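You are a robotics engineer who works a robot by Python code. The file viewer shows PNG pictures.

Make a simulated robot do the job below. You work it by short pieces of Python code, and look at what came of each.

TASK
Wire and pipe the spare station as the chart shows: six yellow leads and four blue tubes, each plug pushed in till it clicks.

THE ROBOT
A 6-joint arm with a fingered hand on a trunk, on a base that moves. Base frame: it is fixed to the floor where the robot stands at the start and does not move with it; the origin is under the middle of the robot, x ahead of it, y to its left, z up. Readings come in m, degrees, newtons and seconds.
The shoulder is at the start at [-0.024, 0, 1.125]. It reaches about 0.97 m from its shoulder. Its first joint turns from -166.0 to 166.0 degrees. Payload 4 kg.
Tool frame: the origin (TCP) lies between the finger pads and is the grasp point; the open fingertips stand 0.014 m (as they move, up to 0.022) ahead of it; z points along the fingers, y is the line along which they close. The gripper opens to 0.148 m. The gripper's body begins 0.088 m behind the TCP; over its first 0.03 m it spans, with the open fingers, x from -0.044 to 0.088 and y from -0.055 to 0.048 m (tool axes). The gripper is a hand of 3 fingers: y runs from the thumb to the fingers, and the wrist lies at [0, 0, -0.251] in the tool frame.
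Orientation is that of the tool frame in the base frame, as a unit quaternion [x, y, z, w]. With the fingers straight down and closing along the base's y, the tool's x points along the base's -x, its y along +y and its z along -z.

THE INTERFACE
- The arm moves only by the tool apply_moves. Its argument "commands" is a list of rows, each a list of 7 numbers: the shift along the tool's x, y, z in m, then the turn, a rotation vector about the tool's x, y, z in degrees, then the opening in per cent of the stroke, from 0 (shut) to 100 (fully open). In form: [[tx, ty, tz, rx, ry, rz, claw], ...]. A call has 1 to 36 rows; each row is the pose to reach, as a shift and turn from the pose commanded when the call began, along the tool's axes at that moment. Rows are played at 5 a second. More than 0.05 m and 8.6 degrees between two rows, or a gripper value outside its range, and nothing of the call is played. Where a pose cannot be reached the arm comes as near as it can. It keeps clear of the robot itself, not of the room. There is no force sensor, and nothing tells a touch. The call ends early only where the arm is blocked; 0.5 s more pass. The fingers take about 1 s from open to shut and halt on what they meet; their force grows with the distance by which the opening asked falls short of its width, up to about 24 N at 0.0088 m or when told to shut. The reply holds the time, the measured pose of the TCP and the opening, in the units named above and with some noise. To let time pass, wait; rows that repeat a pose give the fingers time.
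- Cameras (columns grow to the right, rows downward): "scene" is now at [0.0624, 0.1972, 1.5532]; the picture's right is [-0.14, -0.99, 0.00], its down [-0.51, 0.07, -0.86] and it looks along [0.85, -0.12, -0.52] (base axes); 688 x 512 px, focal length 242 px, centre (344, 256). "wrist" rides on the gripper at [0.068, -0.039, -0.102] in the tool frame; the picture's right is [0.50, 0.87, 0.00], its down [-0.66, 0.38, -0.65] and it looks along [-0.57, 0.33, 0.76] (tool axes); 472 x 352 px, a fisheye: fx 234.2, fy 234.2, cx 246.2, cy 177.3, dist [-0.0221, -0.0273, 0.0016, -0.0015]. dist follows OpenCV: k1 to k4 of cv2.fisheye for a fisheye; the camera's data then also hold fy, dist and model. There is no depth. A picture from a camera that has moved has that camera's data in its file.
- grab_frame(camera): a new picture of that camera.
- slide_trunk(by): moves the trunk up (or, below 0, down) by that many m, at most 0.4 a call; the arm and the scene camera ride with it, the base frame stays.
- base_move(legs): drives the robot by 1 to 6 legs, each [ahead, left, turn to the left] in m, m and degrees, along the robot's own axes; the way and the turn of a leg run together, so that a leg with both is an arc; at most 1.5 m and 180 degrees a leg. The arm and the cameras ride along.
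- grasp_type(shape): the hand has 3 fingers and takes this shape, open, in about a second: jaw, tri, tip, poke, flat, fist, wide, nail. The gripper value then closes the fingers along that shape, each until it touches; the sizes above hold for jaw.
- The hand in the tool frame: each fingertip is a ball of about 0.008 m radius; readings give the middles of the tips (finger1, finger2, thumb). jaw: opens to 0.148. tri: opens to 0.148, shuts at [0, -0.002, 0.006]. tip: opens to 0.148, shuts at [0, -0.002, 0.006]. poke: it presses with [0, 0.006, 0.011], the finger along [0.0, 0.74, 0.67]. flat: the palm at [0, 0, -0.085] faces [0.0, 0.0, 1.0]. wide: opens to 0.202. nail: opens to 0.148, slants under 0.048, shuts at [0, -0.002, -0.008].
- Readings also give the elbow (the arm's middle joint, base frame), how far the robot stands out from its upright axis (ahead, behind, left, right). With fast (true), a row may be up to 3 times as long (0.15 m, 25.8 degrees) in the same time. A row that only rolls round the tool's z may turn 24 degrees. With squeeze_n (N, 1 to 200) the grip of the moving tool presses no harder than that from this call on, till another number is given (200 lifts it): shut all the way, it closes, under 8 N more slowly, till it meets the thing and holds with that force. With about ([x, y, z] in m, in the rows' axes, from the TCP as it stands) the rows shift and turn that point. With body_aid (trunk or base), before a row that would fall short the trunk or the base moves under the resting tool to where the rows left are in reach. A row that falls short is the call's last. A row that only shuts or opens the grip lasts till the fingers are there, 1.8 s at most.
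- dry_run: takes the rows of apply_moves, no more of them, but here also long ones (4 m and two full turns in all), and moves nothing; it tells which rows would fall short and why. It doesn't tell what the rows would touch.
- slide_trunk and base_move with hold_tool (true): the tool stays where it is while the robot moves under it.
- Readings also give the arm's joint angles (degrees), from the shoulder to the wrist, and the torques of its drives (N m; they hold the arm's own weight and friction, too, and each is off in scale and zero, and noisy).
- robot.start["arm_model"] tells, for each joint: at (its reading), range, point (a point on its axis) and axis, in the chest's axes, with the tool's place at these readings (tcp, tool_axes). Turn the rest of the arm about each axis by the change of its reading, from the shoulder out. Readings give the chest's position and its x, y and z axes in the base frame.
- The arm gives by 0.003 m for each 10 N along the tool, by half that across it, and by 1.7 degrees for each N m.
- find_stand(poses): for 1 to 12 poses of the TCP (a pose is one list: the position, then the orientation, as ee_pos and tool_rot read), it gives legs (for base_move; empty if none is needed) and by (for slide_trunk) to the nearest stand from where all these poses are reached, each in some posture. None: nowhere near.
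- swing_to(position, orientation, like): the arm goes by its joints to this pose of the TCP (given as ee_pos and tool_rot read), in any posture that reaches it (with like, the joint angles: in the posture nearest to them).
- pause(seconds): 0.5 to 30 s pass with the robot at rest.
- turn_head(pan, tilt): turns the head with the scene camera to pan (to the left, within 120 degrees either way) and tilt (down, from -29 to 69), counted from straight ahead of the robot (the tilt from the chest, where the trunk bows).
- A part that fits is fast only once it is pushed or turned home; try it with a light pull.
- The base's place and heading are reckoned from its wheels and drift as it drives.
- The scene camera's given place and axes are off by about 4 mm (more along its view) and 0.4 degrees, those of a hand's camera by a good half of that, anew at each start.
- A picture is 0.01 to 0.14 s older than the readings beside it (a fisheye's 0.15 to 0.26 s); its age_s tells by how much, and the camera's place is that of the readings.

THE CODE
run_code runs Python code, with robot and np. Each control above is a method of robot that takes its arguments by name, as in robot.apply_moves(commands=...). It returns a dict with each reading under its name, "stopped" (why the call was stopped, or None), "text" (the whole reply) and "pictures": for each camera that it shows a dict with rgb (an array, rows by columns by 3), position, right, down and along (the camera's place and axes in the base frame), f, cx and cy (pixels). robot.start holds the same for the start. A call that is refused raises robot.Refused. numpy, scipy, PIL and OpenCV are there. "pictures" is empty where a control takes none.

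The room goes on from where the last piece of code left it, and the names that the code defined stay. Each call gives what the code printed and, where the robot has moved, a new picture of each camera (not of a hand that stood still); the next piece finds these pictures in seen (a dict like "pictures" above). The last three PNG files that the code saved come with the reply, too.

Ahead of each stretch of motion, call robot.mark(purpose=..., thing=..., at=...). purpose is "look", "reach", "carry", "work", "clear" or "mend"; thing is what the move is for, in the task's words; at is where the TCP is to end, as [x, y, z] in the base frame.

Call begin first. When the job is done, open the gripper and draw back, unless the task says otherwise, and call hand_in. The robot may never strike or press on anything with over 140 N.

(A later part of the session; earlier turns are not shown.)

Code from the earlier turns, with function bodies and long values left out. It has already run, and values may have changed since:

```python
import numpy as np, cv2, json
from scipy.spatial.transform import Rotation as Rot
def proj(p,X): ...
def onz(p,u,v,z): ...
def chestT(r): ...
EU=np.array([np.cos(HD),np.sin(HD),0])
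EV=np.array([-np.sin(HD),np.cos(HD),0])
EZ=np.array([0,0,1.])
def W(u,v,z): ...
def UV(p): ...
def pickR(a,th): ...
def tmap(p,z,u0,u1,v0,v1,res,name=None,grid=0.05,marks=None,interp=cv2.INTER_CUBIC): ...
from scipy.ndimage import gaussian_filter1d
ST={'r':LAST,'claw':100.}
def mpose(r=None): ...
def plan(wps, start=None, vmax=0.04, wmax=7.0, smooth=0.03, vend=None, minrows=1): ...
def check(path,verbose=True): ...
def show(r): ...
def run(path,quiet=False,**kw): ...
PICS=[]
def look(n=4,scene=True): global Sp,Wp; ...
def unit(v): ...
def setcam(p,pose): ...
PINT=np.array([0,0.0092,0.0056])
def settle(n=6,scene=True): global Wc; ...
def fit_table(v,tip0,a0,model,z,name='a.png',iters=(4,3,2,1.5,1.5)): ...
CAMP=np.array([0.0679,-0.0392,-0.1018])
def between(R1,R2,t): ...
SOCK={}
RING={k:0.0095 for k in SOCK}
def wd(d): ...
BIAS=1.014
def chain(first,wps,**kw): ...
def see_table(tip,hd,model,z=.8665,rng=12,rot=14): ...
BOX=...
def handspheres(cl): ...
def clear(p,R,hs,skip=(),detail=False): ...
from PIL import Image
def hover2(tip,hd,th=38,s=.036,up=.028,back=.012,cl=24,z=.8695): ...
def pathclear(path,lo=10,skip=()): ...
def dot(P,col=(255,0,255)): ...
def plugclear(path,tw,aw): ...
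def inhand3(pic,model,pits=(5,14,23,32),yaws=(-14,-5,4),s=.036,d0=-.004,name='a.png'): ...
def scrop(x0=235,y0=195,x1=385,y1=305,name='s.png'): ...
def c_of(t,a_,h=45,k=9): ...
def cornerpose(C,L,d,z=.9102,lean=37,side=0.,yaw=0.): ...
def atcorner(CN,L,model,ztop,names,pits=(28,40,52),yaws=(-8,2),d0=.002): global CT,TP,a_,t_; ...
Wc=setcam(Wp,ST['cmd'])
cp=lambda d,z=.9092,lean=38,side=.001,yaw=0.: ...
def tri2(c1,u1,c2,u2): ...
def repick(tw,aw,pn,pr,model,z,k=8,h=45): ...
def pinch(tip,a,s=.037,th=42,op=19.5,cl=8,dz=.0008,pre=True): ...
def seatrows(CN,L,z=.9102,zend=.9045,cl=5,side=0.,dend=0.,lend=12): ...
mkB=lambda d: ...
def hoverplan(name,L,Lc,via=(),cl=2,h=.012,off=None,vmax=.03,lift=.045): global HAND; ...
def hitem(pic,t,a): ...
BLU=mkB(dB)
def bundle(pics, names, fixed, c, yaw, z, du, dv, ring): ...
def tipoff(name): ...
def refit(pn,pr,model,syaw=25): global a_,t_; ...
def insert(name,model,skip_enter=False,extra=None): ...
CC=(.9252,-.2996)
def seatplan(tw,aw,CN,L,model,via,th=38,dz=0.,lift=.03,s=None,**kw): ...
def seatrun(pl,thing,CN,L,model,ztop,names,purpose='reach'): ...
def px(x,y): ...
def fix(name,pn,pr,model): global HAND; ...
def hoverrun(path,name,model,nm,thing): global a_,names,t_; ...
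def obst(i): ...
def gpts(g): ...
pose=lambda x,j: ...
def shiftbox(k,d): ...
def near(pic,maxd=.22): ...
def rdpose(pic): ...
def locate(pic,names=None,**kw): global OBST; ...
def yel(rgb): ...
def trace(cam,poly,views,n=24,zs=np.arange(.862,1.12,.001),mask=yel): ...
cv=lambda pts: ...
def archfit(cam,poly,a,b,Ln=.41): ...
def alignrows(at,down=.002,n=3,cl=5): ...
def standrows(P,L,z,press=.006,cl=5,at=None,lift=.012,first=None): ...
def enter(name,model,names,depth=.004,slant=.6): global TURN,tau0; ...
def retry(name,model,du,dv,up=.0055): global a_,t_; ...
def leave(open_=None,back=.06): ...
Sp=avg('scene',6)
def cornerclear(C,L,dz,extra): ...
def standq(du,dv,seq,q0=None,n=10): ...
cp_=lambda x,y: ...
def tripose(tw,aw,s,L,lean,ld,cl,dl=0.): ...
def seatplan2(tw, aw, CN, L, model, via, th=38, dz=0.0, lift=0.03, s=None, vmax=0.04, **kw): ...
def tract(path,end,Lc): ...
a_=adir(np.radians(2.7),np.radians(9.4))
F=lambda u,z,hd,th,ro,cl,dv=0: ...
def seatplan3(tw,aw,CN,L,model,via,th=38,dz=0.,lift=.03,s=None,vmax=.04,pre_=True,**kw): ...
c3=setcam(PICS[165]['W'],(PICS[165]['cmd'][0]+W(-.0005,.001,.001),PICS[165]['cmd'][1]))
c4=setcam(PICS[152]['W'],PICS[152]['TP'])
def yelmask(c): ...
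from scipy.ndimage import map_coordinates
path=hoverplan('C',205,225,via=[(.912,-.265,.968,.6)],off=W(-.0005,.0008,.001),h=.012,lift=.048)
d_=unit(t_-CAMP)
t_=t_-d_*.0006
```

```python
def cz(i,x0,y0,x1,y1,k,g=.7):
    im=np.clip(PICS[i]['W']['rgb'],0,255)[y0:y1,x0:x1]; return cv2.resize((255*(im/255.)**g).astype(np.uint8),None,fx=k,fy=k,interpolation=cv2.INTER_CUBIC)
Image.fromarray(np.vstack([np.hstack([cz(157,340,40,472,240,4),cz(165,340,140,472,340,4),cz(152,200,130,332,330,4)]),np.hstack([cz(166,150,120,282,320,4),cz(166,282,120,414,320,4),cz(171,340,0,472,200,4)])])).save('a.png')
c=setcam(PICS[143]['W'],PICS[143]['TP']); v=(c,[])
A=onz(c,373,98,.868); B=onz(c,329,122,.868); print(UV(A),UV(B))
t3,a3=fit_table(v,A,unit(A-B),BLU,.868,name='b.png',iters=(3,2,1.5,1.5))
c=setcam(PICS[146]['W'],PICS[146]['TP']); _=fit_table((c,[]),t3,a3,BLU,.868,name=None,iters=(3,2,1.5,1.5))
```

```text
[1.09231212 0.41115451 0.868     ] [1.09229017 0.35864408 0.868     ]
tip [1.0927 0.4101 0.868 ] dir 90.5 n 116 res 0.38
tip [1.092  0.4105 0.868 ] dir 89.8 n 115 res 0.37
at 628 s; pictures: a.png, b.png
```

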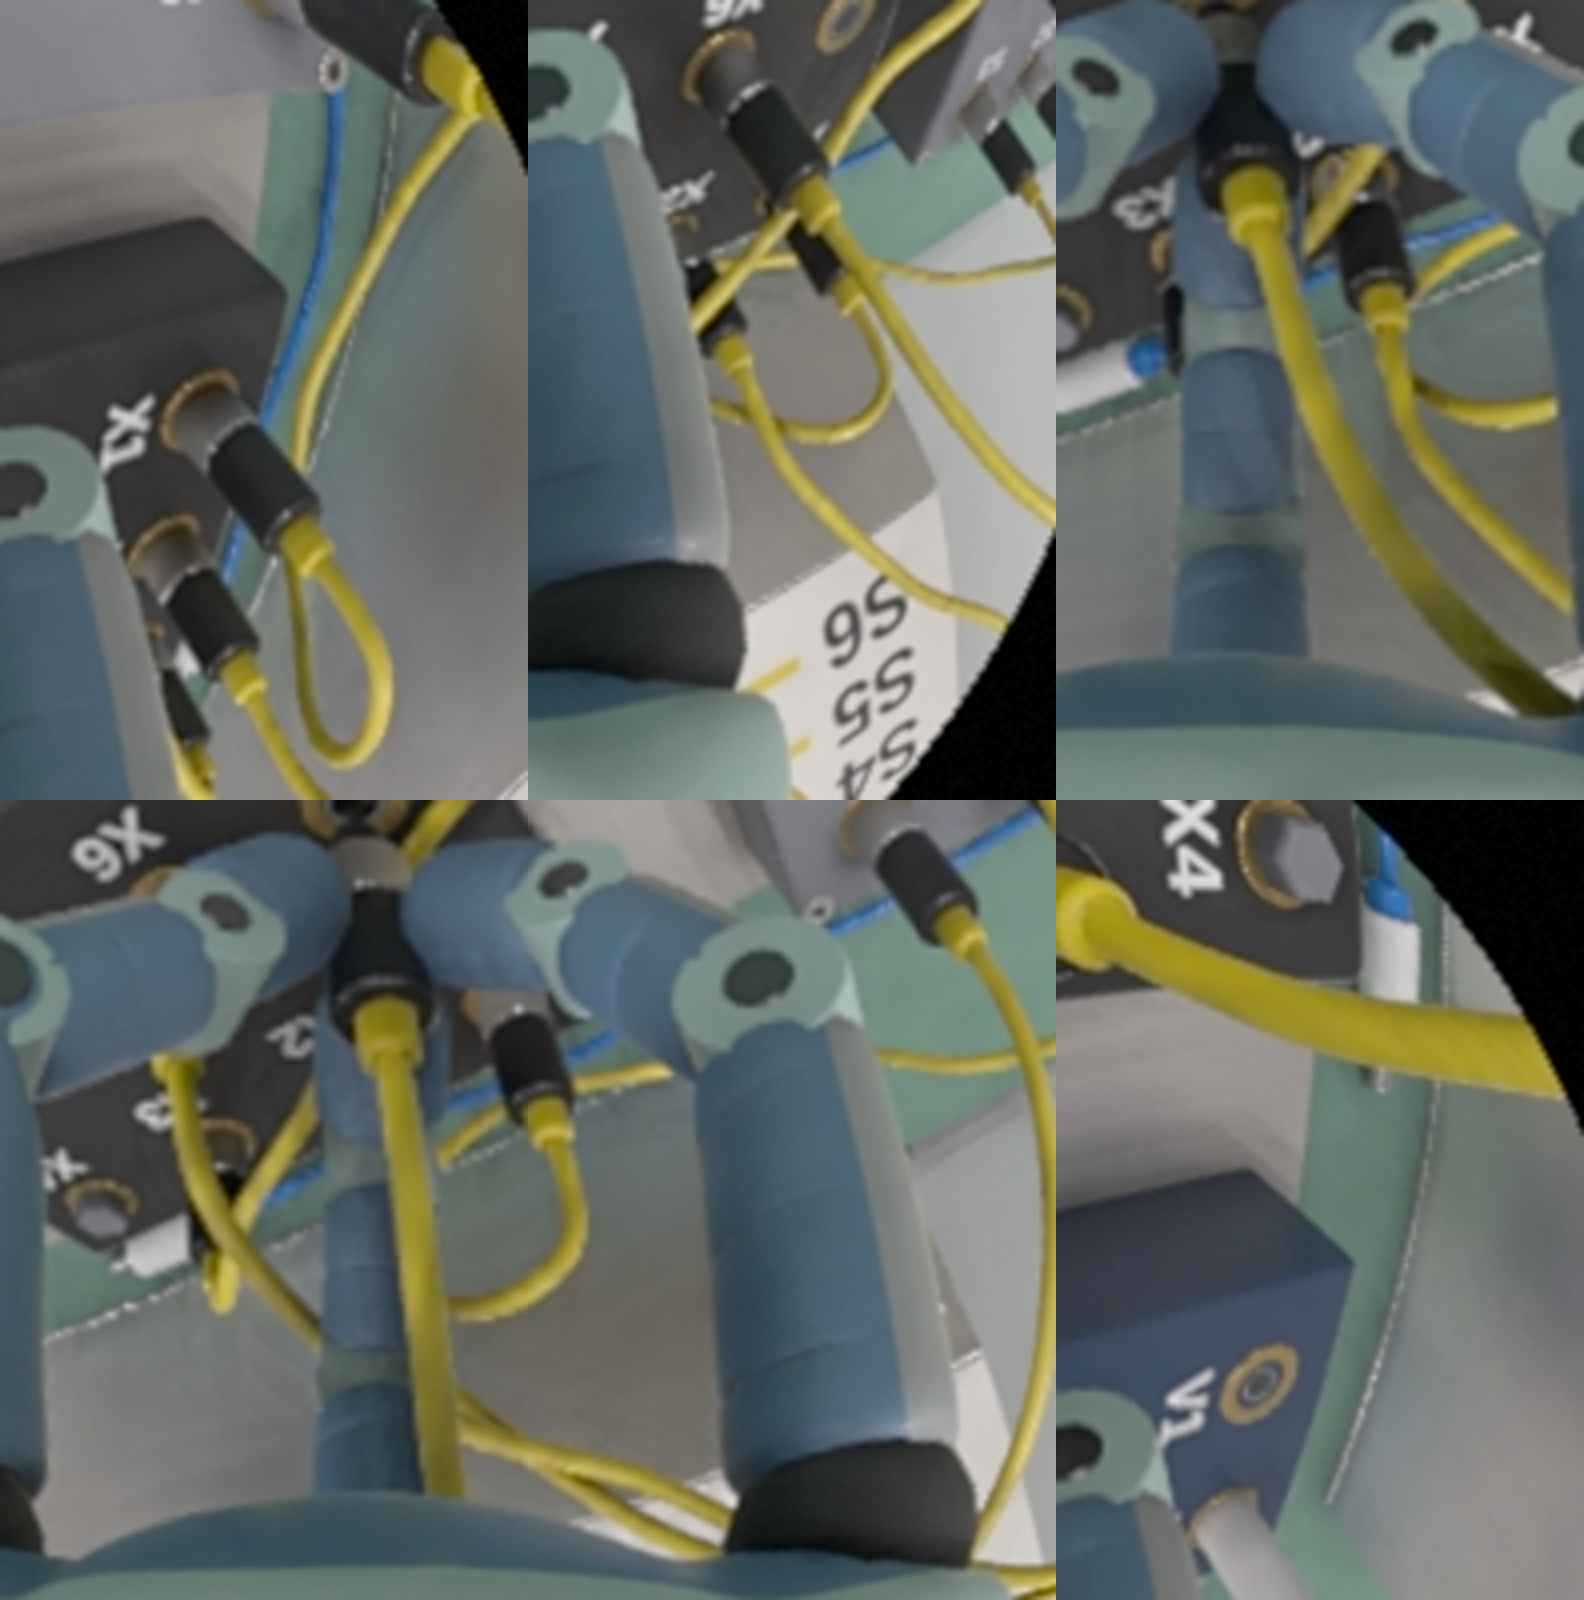

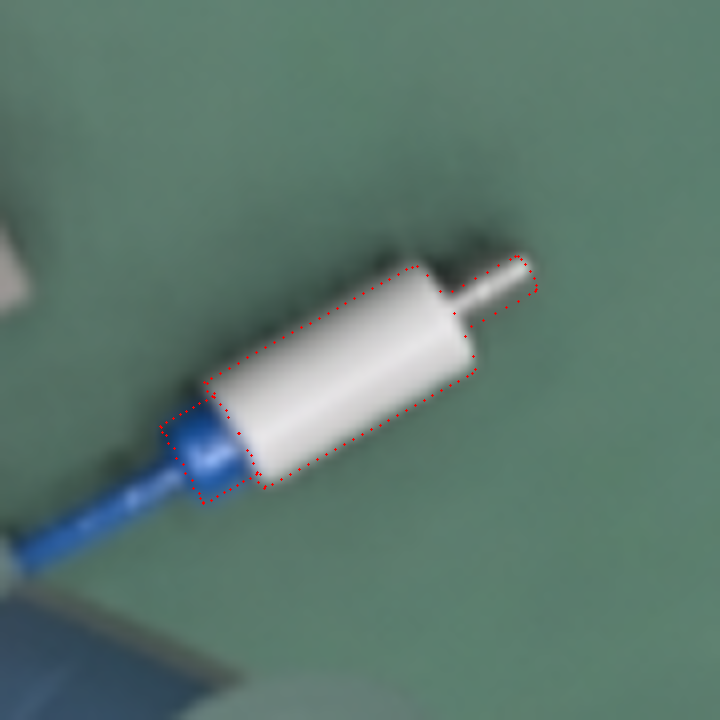

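```python
cams=[setcam(PICS[157]['W'],(PICS[157]['cmd'][0]+W(.002,.002,.001),PICS[157]['cmd'][1])),c3,c4,setcam(PICS[166]['W'],PICS[166]['TP']),setcam(PICS[169]['W'],PICS[169]['TP']),setcam(PICS[155]['W'],PICS[155]['TP']),PICS[170]['S']]; Ms=[yelmask(c) for c in cams]
for v_ in(.22,.2,.18,.16,.14,.12,.10,.09):
    U,Z=np.meshgrid(np.arange(1.055,1.13,.0005),np.arange(.862,.94,.0005)); P=U[...,None]*EU+v_*EV+Z[...,None]*EZ; S_=0
    for c,M in zip(cams,Ms):
        q=proj(c,P); S_=S_+gaussian_filter1d(gaussian_filter1d(map_coordinates(M,[q[...,1],q[...,0]],order=1),2,0),2,1)
    i=np.unravel_index(S_.argmax(),S_.shape); print(v_,round(U[i],4),round(Z[i],4),round(S_.max(),1))
t3=W(1.0924,.4103,.868); a3=wd(90)
for th,s in((38,.038),(38,.034),(34,.036),(30,.036)):
    down,grip=pinch(t3,a3,s=s,th=th,pre=False); p,R,c=grip
    for h,cl in((.0185,21.5),(.007,19.5),(.003,17.5),(0,15.5)):
        print(th,s,h,[x for x in clear(p+EZ*h,R,handspheres(cl),skip=('table','slot'),detail=True)])
```

```text
0.22 1.0885 0.9215 5.0
0.2 1.098 0.9 4.2
0.18 1.0915 0.8935 2.9
0.16 1.104 0.8785 2.2
0.14 1.08 0.8855 3.8
0.12 1.0785 0.882 3.5
0.1 1.0715 0.8885 4.8
0.09 1.055 0.91 5.8
38 0.038 0.0185 [(-0.2, 'S', 'f1'), (11.5, 'plate', 'f1'), (13.0, 'chart', 'wrist'), (16.4, 'S1', 'f1')]
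38 0.038 0.007 [(-6.5, 'S', 'f1'), (2.0, 'plate', 'f1'), (8.0, 'chart', 'wrist'), (16.9, 'S1', 'f1')]
38 0.038 0.003 [(-5.7, 'S', 'f1'), (0.0, 'plate', 'f1'), (6.2, 'chart', 'wrist'), (17.4, 'S1', 'f1')]
38 0.038 0 [(-4.9, 'S', 'f1'), (-1.4, 'plate', 'f1'), (4.9, 'chart', 'wrist'), (17.8, 'S1', 'f1')]
38 0.034 0.0185 [(1.5, 'S', 'f1'), (13.0, 'chart', 'wrist'), (13.2, 'plate', 'f1'), (18.5, 'S1', 'f1')]
38 0.034 0.007 [(-3.3, 'S', 'f1'), (4.9, 'plate', 'f1'), (8.0, 'chart', 'wrist'), (18.7, 'S1', 'f1')]
38 0.034 0.003 [(-3.1, 'S', 'f1'), (2.4, 'plate', 'f1'), (6.2, 'chart', 'wrist'), (19.1, 'S1', 'f1')]
38 0.034 0 [(-3.3, 'S', 'f1'), (0.5, 'plate', 'f1'), (4.9, 'chart', 'wrist'), (19.4, 'S1', 'f1')]
34 0.036 0.0185 [(3.8, 'S', 'f1'), (13.5, 'plate', 'f1'), (16.8, 'chart', 'wrist'), (19.2, 'S1', 'f1')]
34 0.036 0.007 [(-3.0, 'S', 'f1'), (4.5, 'plate', 'f1'), (11.8, 'chart', 'wrist'), (19.5, 'S1', 'f1')]
34 0.036 0.003 [(-2.6, 'S', 'f1'), (2.7, 'plate', 'f1'), (10.0, 'chart', 'wrist'), (19.9, 'S1', 'f1')]
34 0.036 0 [(-2.1, 'S', 'f1'), (1.1, 'plate', 'f1'), (8.7, 'chart', 'wrist'), (20.2, 'S1', 'f1')]
30 0.036 0.0185 [(7.1, 'S', 'f1'), (14.8, 'plate', 'f1'), (21.3, 'S1', 'f1'), (31.8, 'chart', 'wrist')]
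30 0.036 0.007 [(-0.3, 'S', 'f1'), (5.7, 'plate', 'f1'), (21.6, 'S1', 'f1'), (26.8, 'chart', 'wrist')]
30 0.036 0.003 [(-0.7, 'S', 'f1'), (3.7, 'plate', 'f1'), (22.0, 'S1', 'f1'), (25.1, 'chart', 'wrist')]
30 0.036 0 [(-0.1, 'S', 'f1'), (2.8, 'plate', 'f1'), (22.3, 'S1', 'f1'), (23.8, 'chart', 'wrist')]
at 628 s; pictures: none, as the robot has not moved
```

```python
r0=ST['r']
TH=28; S3_=.037
def pinchB(tw,aw,s=S3_,th=TH):
    ah=unit(aw*[1,1,0]); R=pickR(ah,th); pin=(tw-ah*s)*[1,1,0]; z=tw[2]+.0008; at=lambda h,f: pin+EZ*(z+h)+ah*f-R@PINT
    return [(at(.019,.013),R,21),(at(.012,.009),R,20),(at(.007,.006),R,19),(at(.003,.003),R,17.2),(at(0,0),R,15.5)],(at(0,0),R,8)
down,grip=pinchB(t3,a3)
for p,R,c in down: print(clear(p,R,handspheres(c),skip=('table','slot'),detail=True))
print(plugclear(down,t3,a3))
hv=hover2((1.0924,.4103),90,th=TH,s=S3_,up=.03,back=-.016,cl=24); print(clear(hv[0],hv[1],handspheres(24),detail=True))
seq=[(W(.80,.30,1.0)+W(.09,.12,0),pickR(wd(115),12),24),(W(1.03,.445,.975),pickR(wd(95),24),24),hv,grip]+[(W(u,v,z),pickR(wd(h),38),8) for u,v,z,h in[(1.085,.46,.893,92),(1.04,.52,.897,103),(.93,.545,.9,122),(.80,.54,.902,145),(.66,.46,.905,180)]]
for s_q,o in zip(seq,standq(.09,.12,seq)): print(np.round(UV(s_q[0]),3),o)
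S=PICS[170]['S']
for q in((160,261),(128,297),(162,274),(152,309),(195,231),(165,395)): print(q,np.round(UV(onz(S,*q,.87)),3))
```

```text
[(17.2, 'S', 'f1'), (22.7, 'plate', 'f1'), (31.5, 'S1', 'f1'), (59.3, 'S2', 'palm')]
[(10.2, 'S', 'f1'), (15.3, 'plate', 'f1'), (28.3, 'S1', 'f1'), (55.1, 'S2', 'palm')]
[(5.7, 'S', 'f1'), (10.1, 'plate', 'f1'), (26.1, 'S1', 'f1'), (28.6, 'chart', 'wrist')]
[(2.4, 'S', 'f1'), (6.0, 'plate', 'f1'), (24.4, 'S1', 'f1'), (26.9, 'chart', 'wrist')]
[(0.0, 'S', 'f1'), (2.6, 'plate', 'f1'), (22.9, 'S1', 'f1'), (25.6, 'chart', 'wrist')]
[13.7, 9.1, 6.4, 4.2, 1.0]
[(26.7, 'S', 'f1'), (29.7, 'table', 'f0'), (32.4, 'slot', 'f0'), (32.7, 'plate', 'f1')]
[0.89 0.42 1.  ] ([-30.0, 24.0, 97.0, 10.0, 52.0, 88.0], np.float64(0.0))
[1.03  0.445 0.975] ([-22.0, 42.0, 71.0, 25.0, 56.0, 93.0], np.float64(0.0))
[1.092 0.395 0.909] ([-14.0, 53.0, 62.0, 31.0, 55.0, 86.0], np.float64(0.0))
[1.092 0.379 0.878] ([-13.0, 55.0, 63.0, 33.0, 53.0, 83.0], np.float64(0.0))
[1.085 0.46  0.893] ([-17.0, 57.0, 59.0, 44.0, 55.0, 78.0], np.float64(0.0))
[1.04  0.52  0.897] ([-22.0, 58.0, 57.0, 42.0, 59.0, 76.0], np.float64(0.0))
[0.93  0.545 0.9  ] ([-28.0, 52.0, 71.0, 40.0, 61.0, 62.0], np.float64(0.0))
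[0.8   0.54  0.902] ([-35.0, 45.0, 86.0, 36.0, 62.0, 48.0], np.float64(0.0))
[0.66  0.46  0.905] ([-44.0, 37.0, 106.0, 23.0, 62.0, 28.0], np.float64(0.0))
(160, 261) [1.112 0.67  0.87 ]
(128, 297) [0.981 0.735 0.87 ]
(162, 274) [1.049 0.652 0.87 ]
(152, 309) [0.917 0.654 0.87 ]
(195, 231) [1.239 0.57  0.87 ]
(165, 395) [0.66  0.572 0.87 ]
at 628 s; pictures: none, as the robot has not moved
```

```python
R0=ST['cmd'][1]; R1=pickR(wd(115),12)
wps=[(W(.895,-.25,1.0),R0,20),(W(.80,-.10,1.0),between(R0,R1,.25),24),(W(.78,.15,1.0),between(R0,R1,.7),24),(W(.80,.31,1.0),R1,24)]
first,wp=leave(); path=chain(first,[wp]+wps,vmax=.045,wmax=8); qs,es=check(path)
cs=[clear(p,R,handspheres(c_),detail=True)[0] for p,R,c_ in path]; print(min(cs[4:])); assert es.max()<.002 and min(cs[4:])[0]>5
robot.mark(purpose="clear",thing="blue plug in C",at=[float(x) for x in path[3][0]]); run(path[:4],quiet=True)
robot.mark(purpose="reach",thing="left plug of the last blue tube, for V3-D",at=[float(x) for x in hv[0]])
ra=run(plan(wps,vmax=.045,wmax=8),quiet=True)
def drive(du,dv,ra):
    rb=robot.base_move(legs=[[du,dv,0]]); ST['r']=rb
    for r in(ra,rb): print(r['time_s'],r['stopped'],r['robot x, y, heading'],r['chest position'],r['ee_pos'],r['joint angles'])
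    Ca,Cb=chestT(ra),chestT(rb); pa,Ra=mpose(ra); pb,Rb=mpose(rb); p,R=ST['cmd']
    dh=np.mean([Rot.from_matrix(Cb[:3,:3]@Ca[:3,:3].T).as_rotvec()[2],np.radians(rb['robot x, y, heading'][2]-ra['robot x, y, heading'][2])]); Rz=Rot.from_rotvec(EZ*dh).as_matrix()
    d1=Cb[:3,3]+Rz@(p-Ca[:3,3])-p; d2=pb-pa; d=(d1+d2)/2*[1,1,0]; print('shift',UV(d1),UV(d2),np.degrees(dh))
    ST['cmd']=(p+d,Rz@R); return rb
rb=drive(.09,.12,ra); print(rb['text'][:600])
```

```text
rows 20 max err 0.0 end q [-31.  25.  96.  10.  52.  90.] min [-31.  11.  74.   7.  45. -60.] max [ 28.  42. 116.  13.  59.  90.] max step [ 6.  6. 10.  1.  4. 14.]
(45.5, 'C', 'f1')
633.0 None [0.3652, 0.1373, 20.0] [0.3136, 0.1154, 1.1295] [0.6437, 0.5659, 1.0001] [-31.2, 25.3, 0.0, 95.1, 10.1, 52.6, 89.6]
634.8 None [0.4097, 0.2791, 19.6] [0.3589, 0.2604, 1.1288] [0.6895, 0.7105, 1.0003] [-31.2, 25.3, 0.0, 95.1, 10.1, 52.5, 89.5]
shift [ 0.09372277  0.11855686 -0.0007    ] [0.09270371 0.12005341 0.0002    ] -0.2510380757251552
time_s: 634.8
ee_pos: [0.6895, 0.7105, 1.0003]
tool_rot: [0.919, 0.381, -0.041, -0.096]
finger_gap: 0.0363
shape: jaw
fingertips: [[0.0223, 0.0122, 0.0053], [-0.0219, 0.013, 0.0064], [0.0003, -0.0246, 0.0058]]
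joint angles: [-31.2, 25.3, 0.0, 95.1, 10.1, 52.5, 89.5]
joint torques: [-1.79, -20.56, -0.18, -8.26, 0.25, -0.11, 0.0]
elbow: [0.5466, 0.4352, 1.4225]
trunk travel left (down, up): [-0.275, 0.042]
robot x, y, heading: [0.4097, 0.2791, 19.6]
stands out: [0.491, 0.278, 0.38, 0.26]
chest position: [0.3589, 0.2604, 1.1288]
chest axes: [[0.9323, 0.3366, -0.1321], [-0.3395, 0.9406, 0.0004], [
at 635 s; pictures: scene, wrist
```

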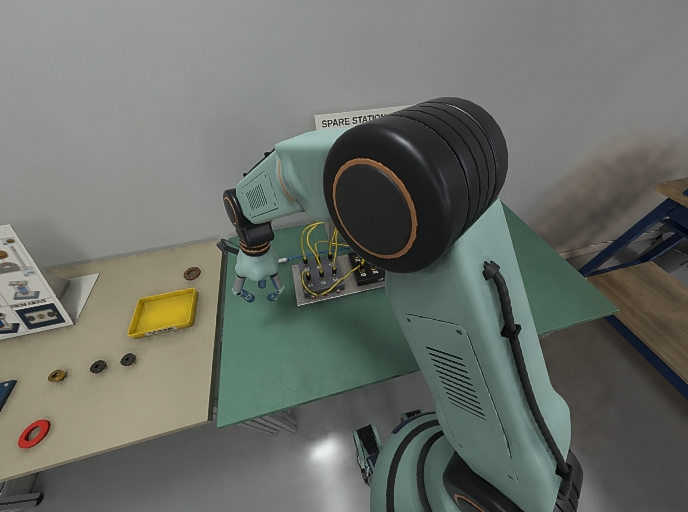

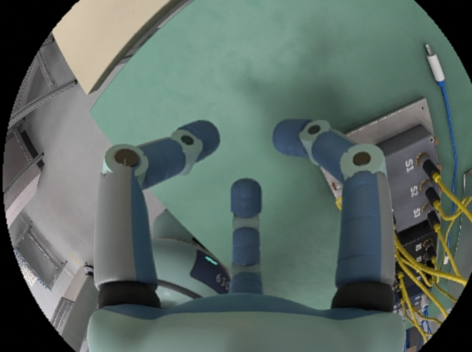

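```python
path=plan([(W(1.03,.445,.975),pickR(wd(95),24),24),hv],vmax=.04,wmax=8); qs,es=check(path); print(min(pathclear(path))); assert es.max()<.002
run(path,quiet=True); settle(6,True); show(ST['r'])
tw,aw=see_table((1.0924,.4103),90,BLU,z=.868,rng=14)
scrop(215,190,385,315)
```

```text
rows 9 max err 0.0 end q [-14.  52.  63.  31.  55.  86.] min [-30.  27.  63.  12.  52.  86.] max [-14.  52.  93.  31.  55.  92.] max step [3. 4. 6. 4. 1. 2.]
(26.7, 'S', 'f1')
pic 183 cam in tool(meas) [ 0.0684 -0.0415 -0.1023] (cmd) [ 0.0685 -0.0436 -0.1006]
cam [ 0.1   3.6   1.2  -0.18  0.2   0.44] read [-0.3   1.8  -0.3  -0.21  0.16  0.36] fk [ 0.7   3.9   1.6  -0.13  0.16  0.38]
t 637.5 stopped None uvz [1.0921 0.3966 0.9085] off mm [-0.3  1.8 -0.3] deg [-0.21  0.16  0.36] gap 0.0363
  tips [[0.0223, 0.0122, 0.0053], [-0.0219, 0.013, 0.0064], [0.0003, -0.0246, 0.0058]] 
  q [-14.4, 52.5, 0.0, 61.8, 31.0, 55.7, 86.4] tau [-1.09, -26.78, -0.1, -9.63, 0.32, 0.07, 0.05] chest [0.3591, 0.262, 1.1299]
tip [1.0963 0.4105 0.868 ] dir 91.3 n 56 res 0.16
at 638 s; pictures: scene, wrist, a.png, s.png
```

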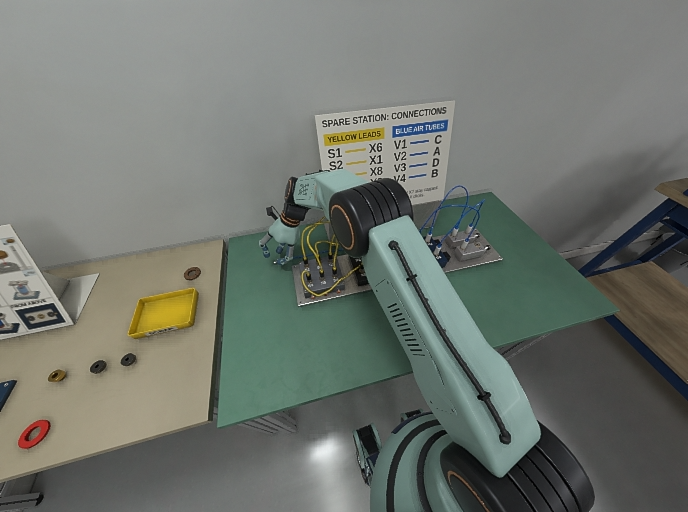

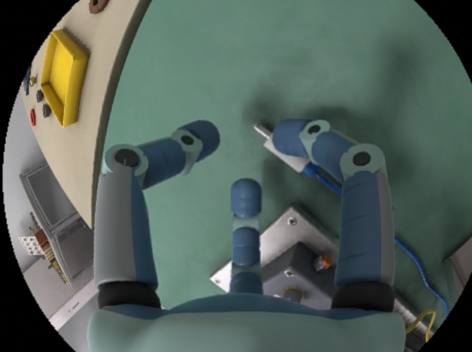

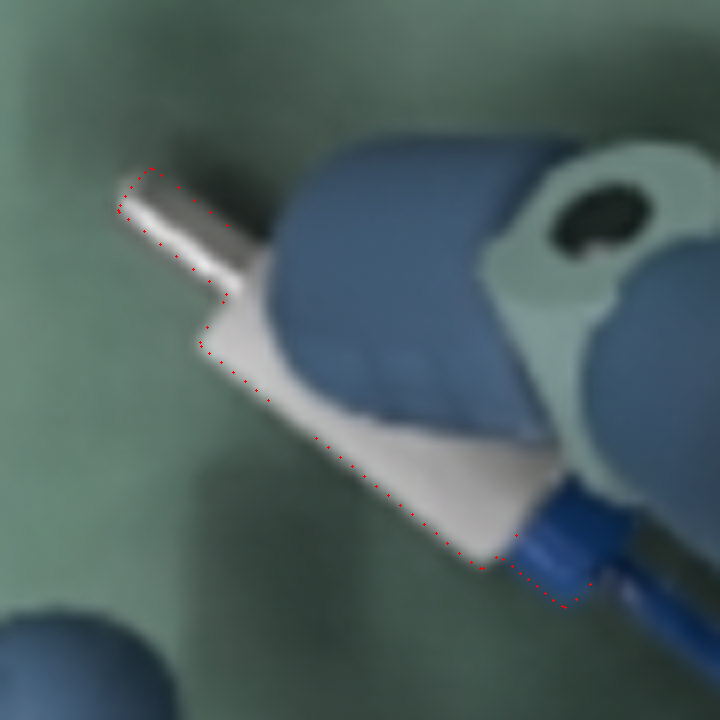

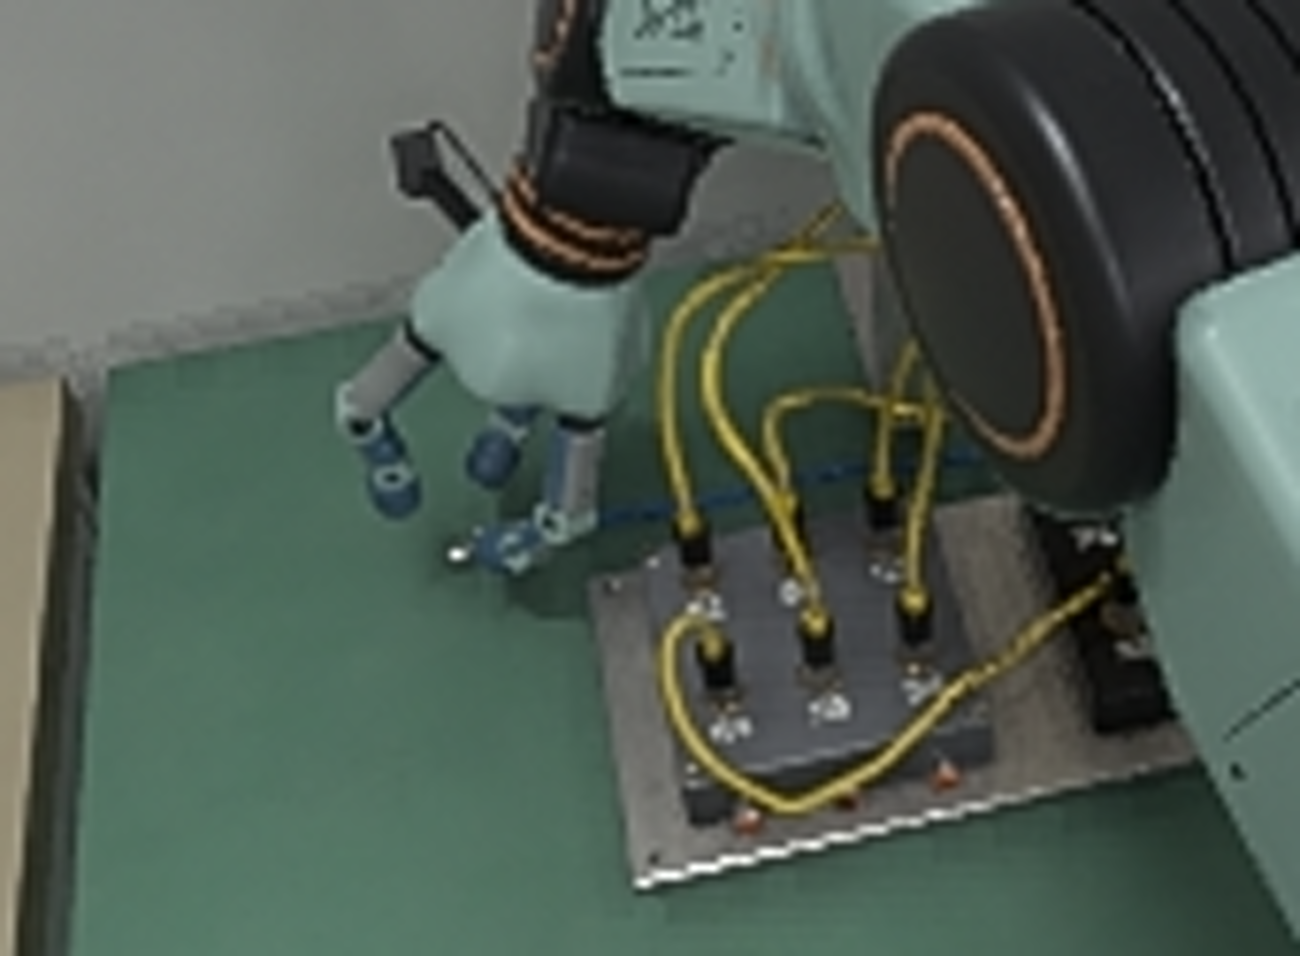

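```python
BOX['stubsB']=(1.0447,1.058,.218,.311,.85,.8908)
aw2=wd(90.6); tw2=tw-aw*.03+aw2*.03
down,grip=pinchB(tw2,aw2); down=plan([down[0]],vmax=.014,wmax=6)+down[1:]
hp=lambda u,v,z,h,th=38:(W(u,v,z),pickR(wd(h),th),8)
pz,Rz,_=grip
wps=[(pz+wd(90)*.025+EZ*.004,pickR(aw2,31),8),hp(1.092,.465,.892,92),hp(1.045,.52,.896,103),hp(.93,.538,.9,122),hp(.80,.535,.902,147),hp(.69,.48,.905,172)]
carry=chain([grip],wps,vmax=.04,wmax=8,smooth=.02); qs,es=check(down+carry); print(pathclear(down+carry[:6]))
rest=[hp(.60,.36,.905,172),hp(.59,.16,.905,228),hp(.62,-.05,.905,255),hp(.67,-.27,.905,262),hp(.80,-.335,.92,240),hp(.90,-.325,.92,225)]
T=tract(carry[9:]+rest,(1.062,.355),.345); print(np.round(T[::5],3))
```

```text
rows 22 max err 0.0 end q [-41.  38. 102.  26.  63.  32.] min [-41.  38.  57.  26.  54.  32.] max [-13.  58. 102.  43.  63.  85.] max step [3. 3. 6. 4. 2. 5.]
[(17.9, 'S', 'f1'), (11.4, 'S', 'f1'), (6.9, 'table', 'f0'), (3.2, 'table', 'f0'), (0.5, 'table', 'f0'), (1.4, 'table', 'f0'), (3.7, 'table', 'f0'), (8.1, 'table', 'f0'), (13.6, 'table', 'f0'), (16.3, 'table', 'f0'), (18.4, 'table', 'f0')]
[[ 0.892  0.537  1.062  0.355]
 [ 0.854  0.536  1.062  0.355]
 [ 0.816  0.535  1.062  0.355]
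 [ 0.781  0.525  1.062  0.355]
 [ 0.747  0.509  1.057  0.357]
 [ 0.719  0.494  1.039  0.365]
 [ 0.7    0.485  1.025  0.37 ]
 [ 0.69   0.48   1.018  0.373]
 [ 0.6    0.36   0.945  0.378]
 [ 0.59   0.16   0.879  0.348]
 [ 0.62  -0.05   0.796  0.246]
 [ 0.67  -0.27   0.738  0.068]
 [ 0.8   -0.335  0.742  0.005]]
at 638 s; pictures: none, as the robot has not moved
```

```python
wps=[(pz+wd(90)*.025+EZ*.004,pickR(aw2,31),8),hp(1.092,.465,.892,92),hp(1.045,.52,.896,103),hp(.93,.538,.9,122),hp(.80,.538,.902,147),hp(.655,.515,.905,178)]
carry=chain([grip],wps,vmax=.04,wmax=8,smooth=.02); qs,es=check(down+carry); assert es.max()<.002
robot.mark(purpose="reach",thing="left plug of the last blue tube, for V3-D",at=[float(x) for x in grip[0]]); r0_=run(down,quiet=True,squeeze_n=1)
robot.mark(purpose="carry",thing="plug of the last blue tube, drawing the tube out from behind the station",at=[float(x) for x in carry[-1][0]])
ra=run(carry,quiet=True,squeeze_n=5); show(ra); look(4,True)
_=tmap(Sp,.866,.6,1.3,-.65,.62,.001,'b.png',grid=.05)
```

```text
rows 23 max err 0.0 end q [-48.  40.  99.  26.  63.  33.] min [-48.  40.  57.  26.  54.  33.] max [-13.  58.  99.  43.  64.  85.] max step [3. 3. 5. 4. 2. 5.]
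t 643.6 stopped None uvz [0.6532 0.5154 0.9068] off mm [-1.8  0.4  1.8] deg [-0.   -0.01  0.42] gap 0.0197
  tips [[0.0135, 0.0063, 0.0038], [-0.0118, 0.0058, 0.0041], [0.0005, -0.0136, 0.0039]] 
  q [-48.3, 40.0, 0.0, 99.2, 25.5, 63.9, 33.5] tau [-2.05, -21.88, -0.15, -6.69, 0.36, 0.92, 0.01] chest [0.3591, 0.262, 1.1299]
pic 184 cam in tool(meas) [ 0.0696 -0.0394 -0.1029] (cmd) [ 0.0701 -0.0424 -0.1029]
at 644 s; pictures: scene, wrist, b.png
```

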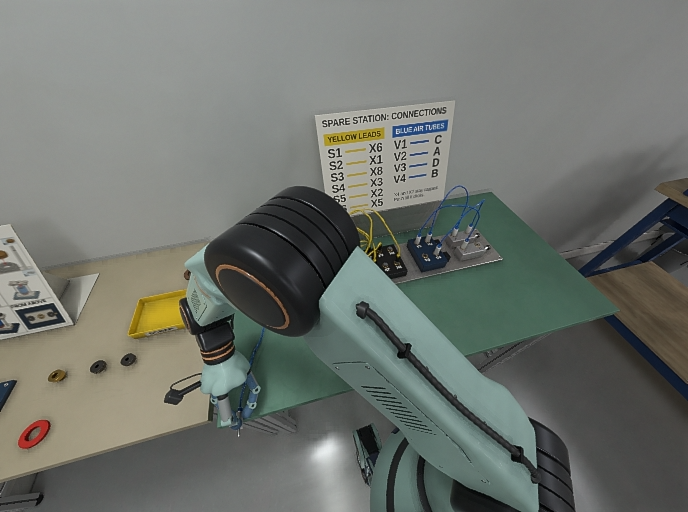

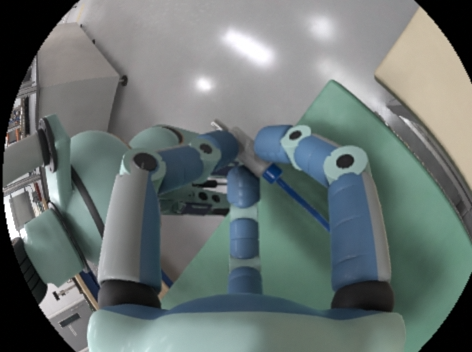

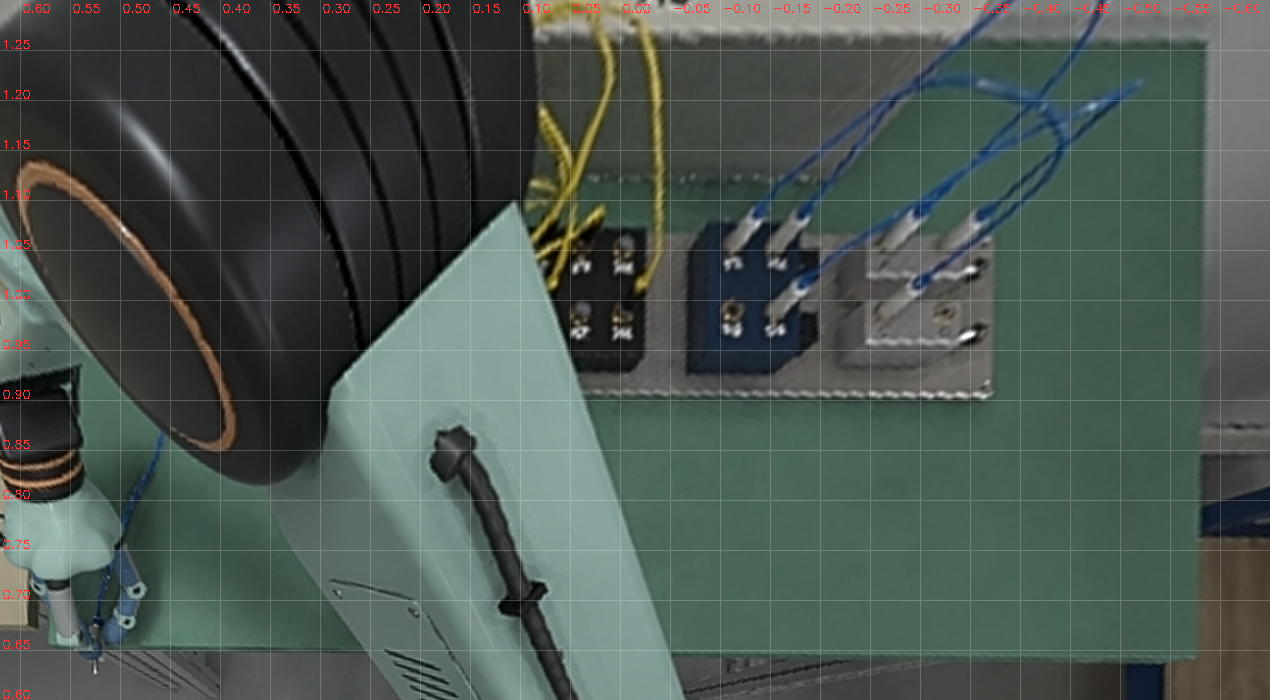

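```python
t_,a_=inhand3(PICS[-1],BLU,pits=(44,52,60),yaws=(-8,0,8),d0=.001)
S184=Sp
```

```text
[4.84, 4.72, 4.72, 4.65, 4.65]
in hand: tip [  0.5 -23.7  27.1] yaw,pitch [ 0.6 59.5] pinch s 37.4 side -0.8 delta 4.9 n 65 res 0.22
at 644 s; pictures: a.png
```

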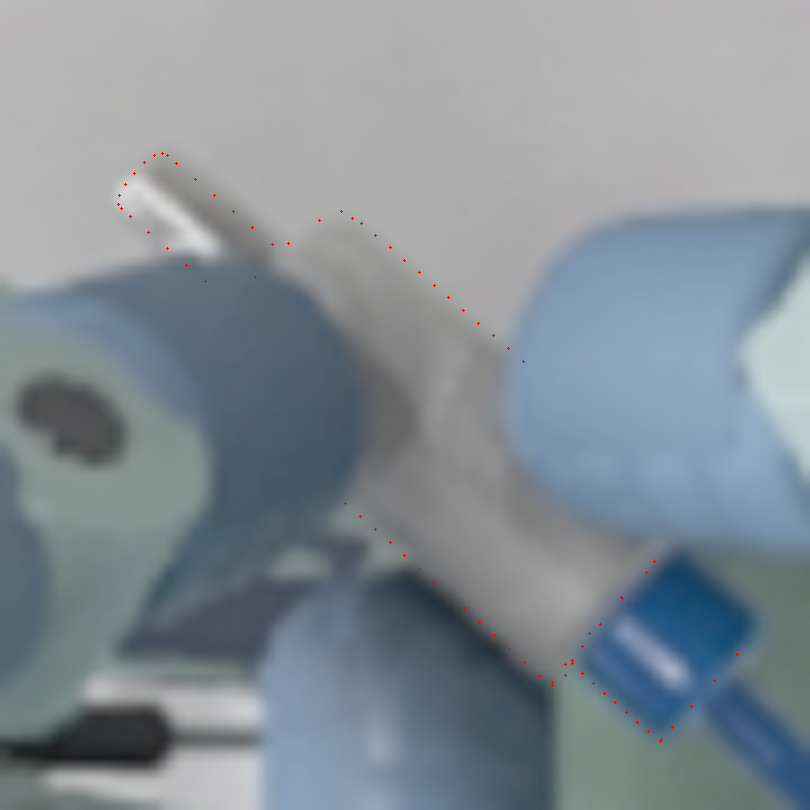

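```python
robot.mark(purpose="carry",thing="plug of the last blue tube toward D",at=[float(x) for x in W(.875,-.335,.935)])
rb=drive(-.092,-.12,ra); print(UV(ST['cmd'][0]))
pre,touch,slip=seatrows(CC,225,z=.9102+.0012+.0005,zend=.9045+.001+.0005); Rs=pre[0][1]
mid=(pre[0][0]+EZ*.022+wd(225)*.02,between(pickR(wd(225),38),Rs,.72),8)
wps=[hp(.555,.22,.905,222),hp(.61,-.03,.905,253),hp(.67,-.27,.905,260),(W(.79,-.345,.922),between(pickR(wd(238),38),Rs,.3),8),mid]
path=plan(wps,vmax=.045,wmax=8,smooth=.03); qs,es=check(path); print(min(pathclear(path,lo=10.5))); print(np.round(qs[::2]))
print(np.round(tract(path,(.90,.39),.345)[::10],3))
```

```text
643.6 None [0.4098, 0.2796, 19.6] [0.3591, 0.262, 1.1299] [0.4363, 0.7085, 0.9068] [-48.3, 40.0, 0.0, 99.2, 25.5, 63.9, 33.5]
645.5 None [0.3661, 0.1316, 19.9] [0.3121, 0.1142, 1.1297] [0.3904, 0.5609, 0.9071] [-48.2, 40.0, 0.0, 99.2, 25.5, 63.9, 33.5]
shift [-0.09592857 -0.12206843 -0.0002    ] [-0.0938286  -0.12283633  0.0003    ] 0.14566225025945714
[0.56012142 0.39254762 0.905     ]
rows 28 max err 0.0 end q [  41.   43.   76.   30.   57. -103.] min [ -48.   21.   76.  -75.   33. -103.] max [ 41.  43. 142.  30.  66.  31.] max step [ 8.  3.  9. 16.  5. 15.]
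(27.3, 'table', 'f1')
[[ -48.   40.  100.   24.   64.   31.]
 [ -47.   38.  104.   15.   66.   22.]
 [ -47.   35.  110.    6.   66.   13.]
 [ -45.   32.  119.   -5.   62.    5.]
 [ -38.   27.  128.  -18.   57.   -2.]
 [ -29.   24.  136.  -33.   51.   -7.]
 [ -16.   21.  141.  -50.   46.  -10.]
 [  -1.   21.  141.  -64.   42.  -15.]
 [  13.   23.  137.  -75.   38.  -22.]
 [  24.   25.  124.  -59.   33.  -43.]
 [  30.   30.  107.  -29.   38.  -68.]
 [  34.   35.   92.   -6.   45.  -83.]
 [  38.   39.   83.   15.   51.  -96.]
 [  40.   43.   77.   27.   56. -102.]]
[[ 0.56   0.38   0.9    0.39 ]
 [ 0.558  0.326  0.897  0.389]
 [ 0.556  0.265  0.88   0.384]
 [ 0.561  0.194  0.856  0.373]
 [ 0.58   0.108  0.827  0.349]
 [ 0.598  0.023  0.793  0.308]
 [ 0.618 -0.061  0.762  0.252]
 [ 0.639 -0.146  0.738  0.185]
 [ 0.66  -0.23   0.721  0.109]
 [ 0.703 -0.291  0.714  0.054]
 [ 0.756 -0.324  0.716  0.019]
 [ 0.807 -0.344  0.721 -0.009]
 [ 0.851 -0.34   0.724 -0.019]
 [ 0.882 -0.337  0.729 -0.028]]
at 645 s; pictures: scene, wrist
```

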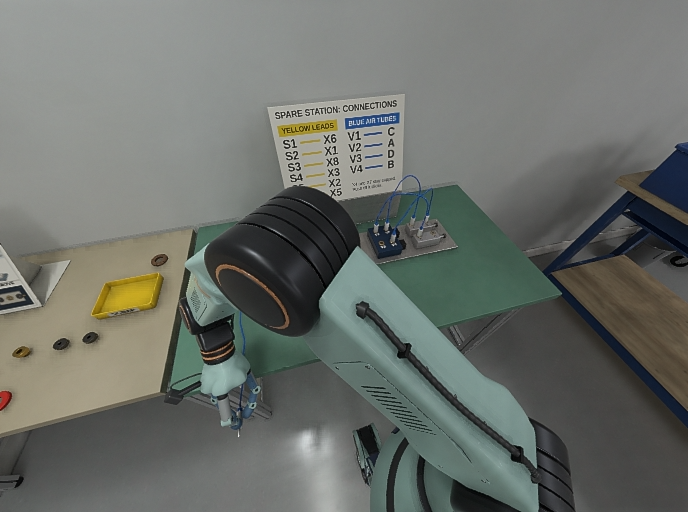

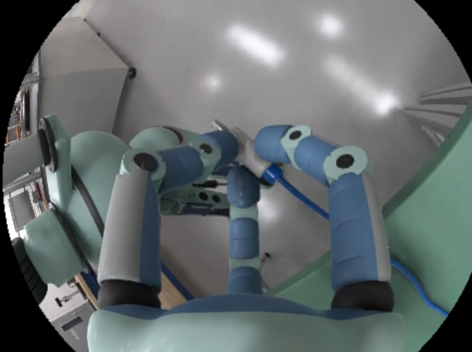

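```python
wps=[hp(.565,.22,.905,215),hp(.64,-.03,.905,245),hp(.69,-.26,.905,256),(W(.795,-.342,.922),between(pickR(wd(238),38),Rs,.3),8),mid]
path=plan(wps,vmax=.045,wmax=8,smooth=.03); qs,es=check(path); assert es.max()<.002
run(path,quiet=True,squeeze_n=5); settle(6,True); show(ST['r'])
pic=PICS[-1]; print(near(pic))
im=np.clip(Wp['rgb'],0,255).astype(np.uint8); big=np.ascontiguousarray(cv2.resize(im,None,fx=3,fy=3,interpolation=cv2.INTER_CUBIC))
for k in('A','B','C','D','V1','V2','V3','V4','X8','X7','X4'):
    for an in np.radians(np.arange(0,360,30)):
        q=proj(Wc,SOCK[k]+RING[k]*W(np.cos(an),np.sin(an),0)); cv2.circle(big,(int((q[0]+.5)*3),int((q[1]+.5)*3)),1,(255,0,255),-1)
Image.fromarray(big).save('a.png'); _=tmap(Sp,.866,.6,1.3,-.65,.62,.001,'b.png',grid=.05)
```

```text
rows 26 max err 0.0 end q [  41.   43.   76.   30.   57. -103.] min [ -47.   24.   76.  -66.   37. -103.] max [ 41.  43. 134.  30.  66.  31.] max step [ 7.  3.  9. 15.  4. 13.]
pic 185 cam in tool(meas) [ 0.0659 -0.038  -0.1023] (cmd) [ 0.0673 -0.0363 -0.1041]
cam [ 1.7   1.3   3.1  -0.08  0.05  0.29] read [-0.1   1.7   2.4  -0.23 -0.08  0.26] fk [-0.3   1.8   2.5  -0.03  0.01  0.22]
t 651.6 stopped None uvz [ 0.888  -0.335   0.9385] off mm [-0.1  1.7  2.4] deg [-0.23 -0.08  0.26] gap 0.0171
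  tips [[0.0127, 0.0062, 0.0037], [-0.0125, 0.0057, 0.0051], [0.0005, -0.0136, 0.0039]] 
  q [40.4, 43.2, 0.0, 76.0, 29.5, 57.1, -102.3] tau [2.17, -25.18, -0.05, -8.98, 0.19, 0.12, 0.08] chest [0.31, 0.1128, 1.1291]
[]
at 652 s; pictures: scene, wrist, a.png, b.png
```

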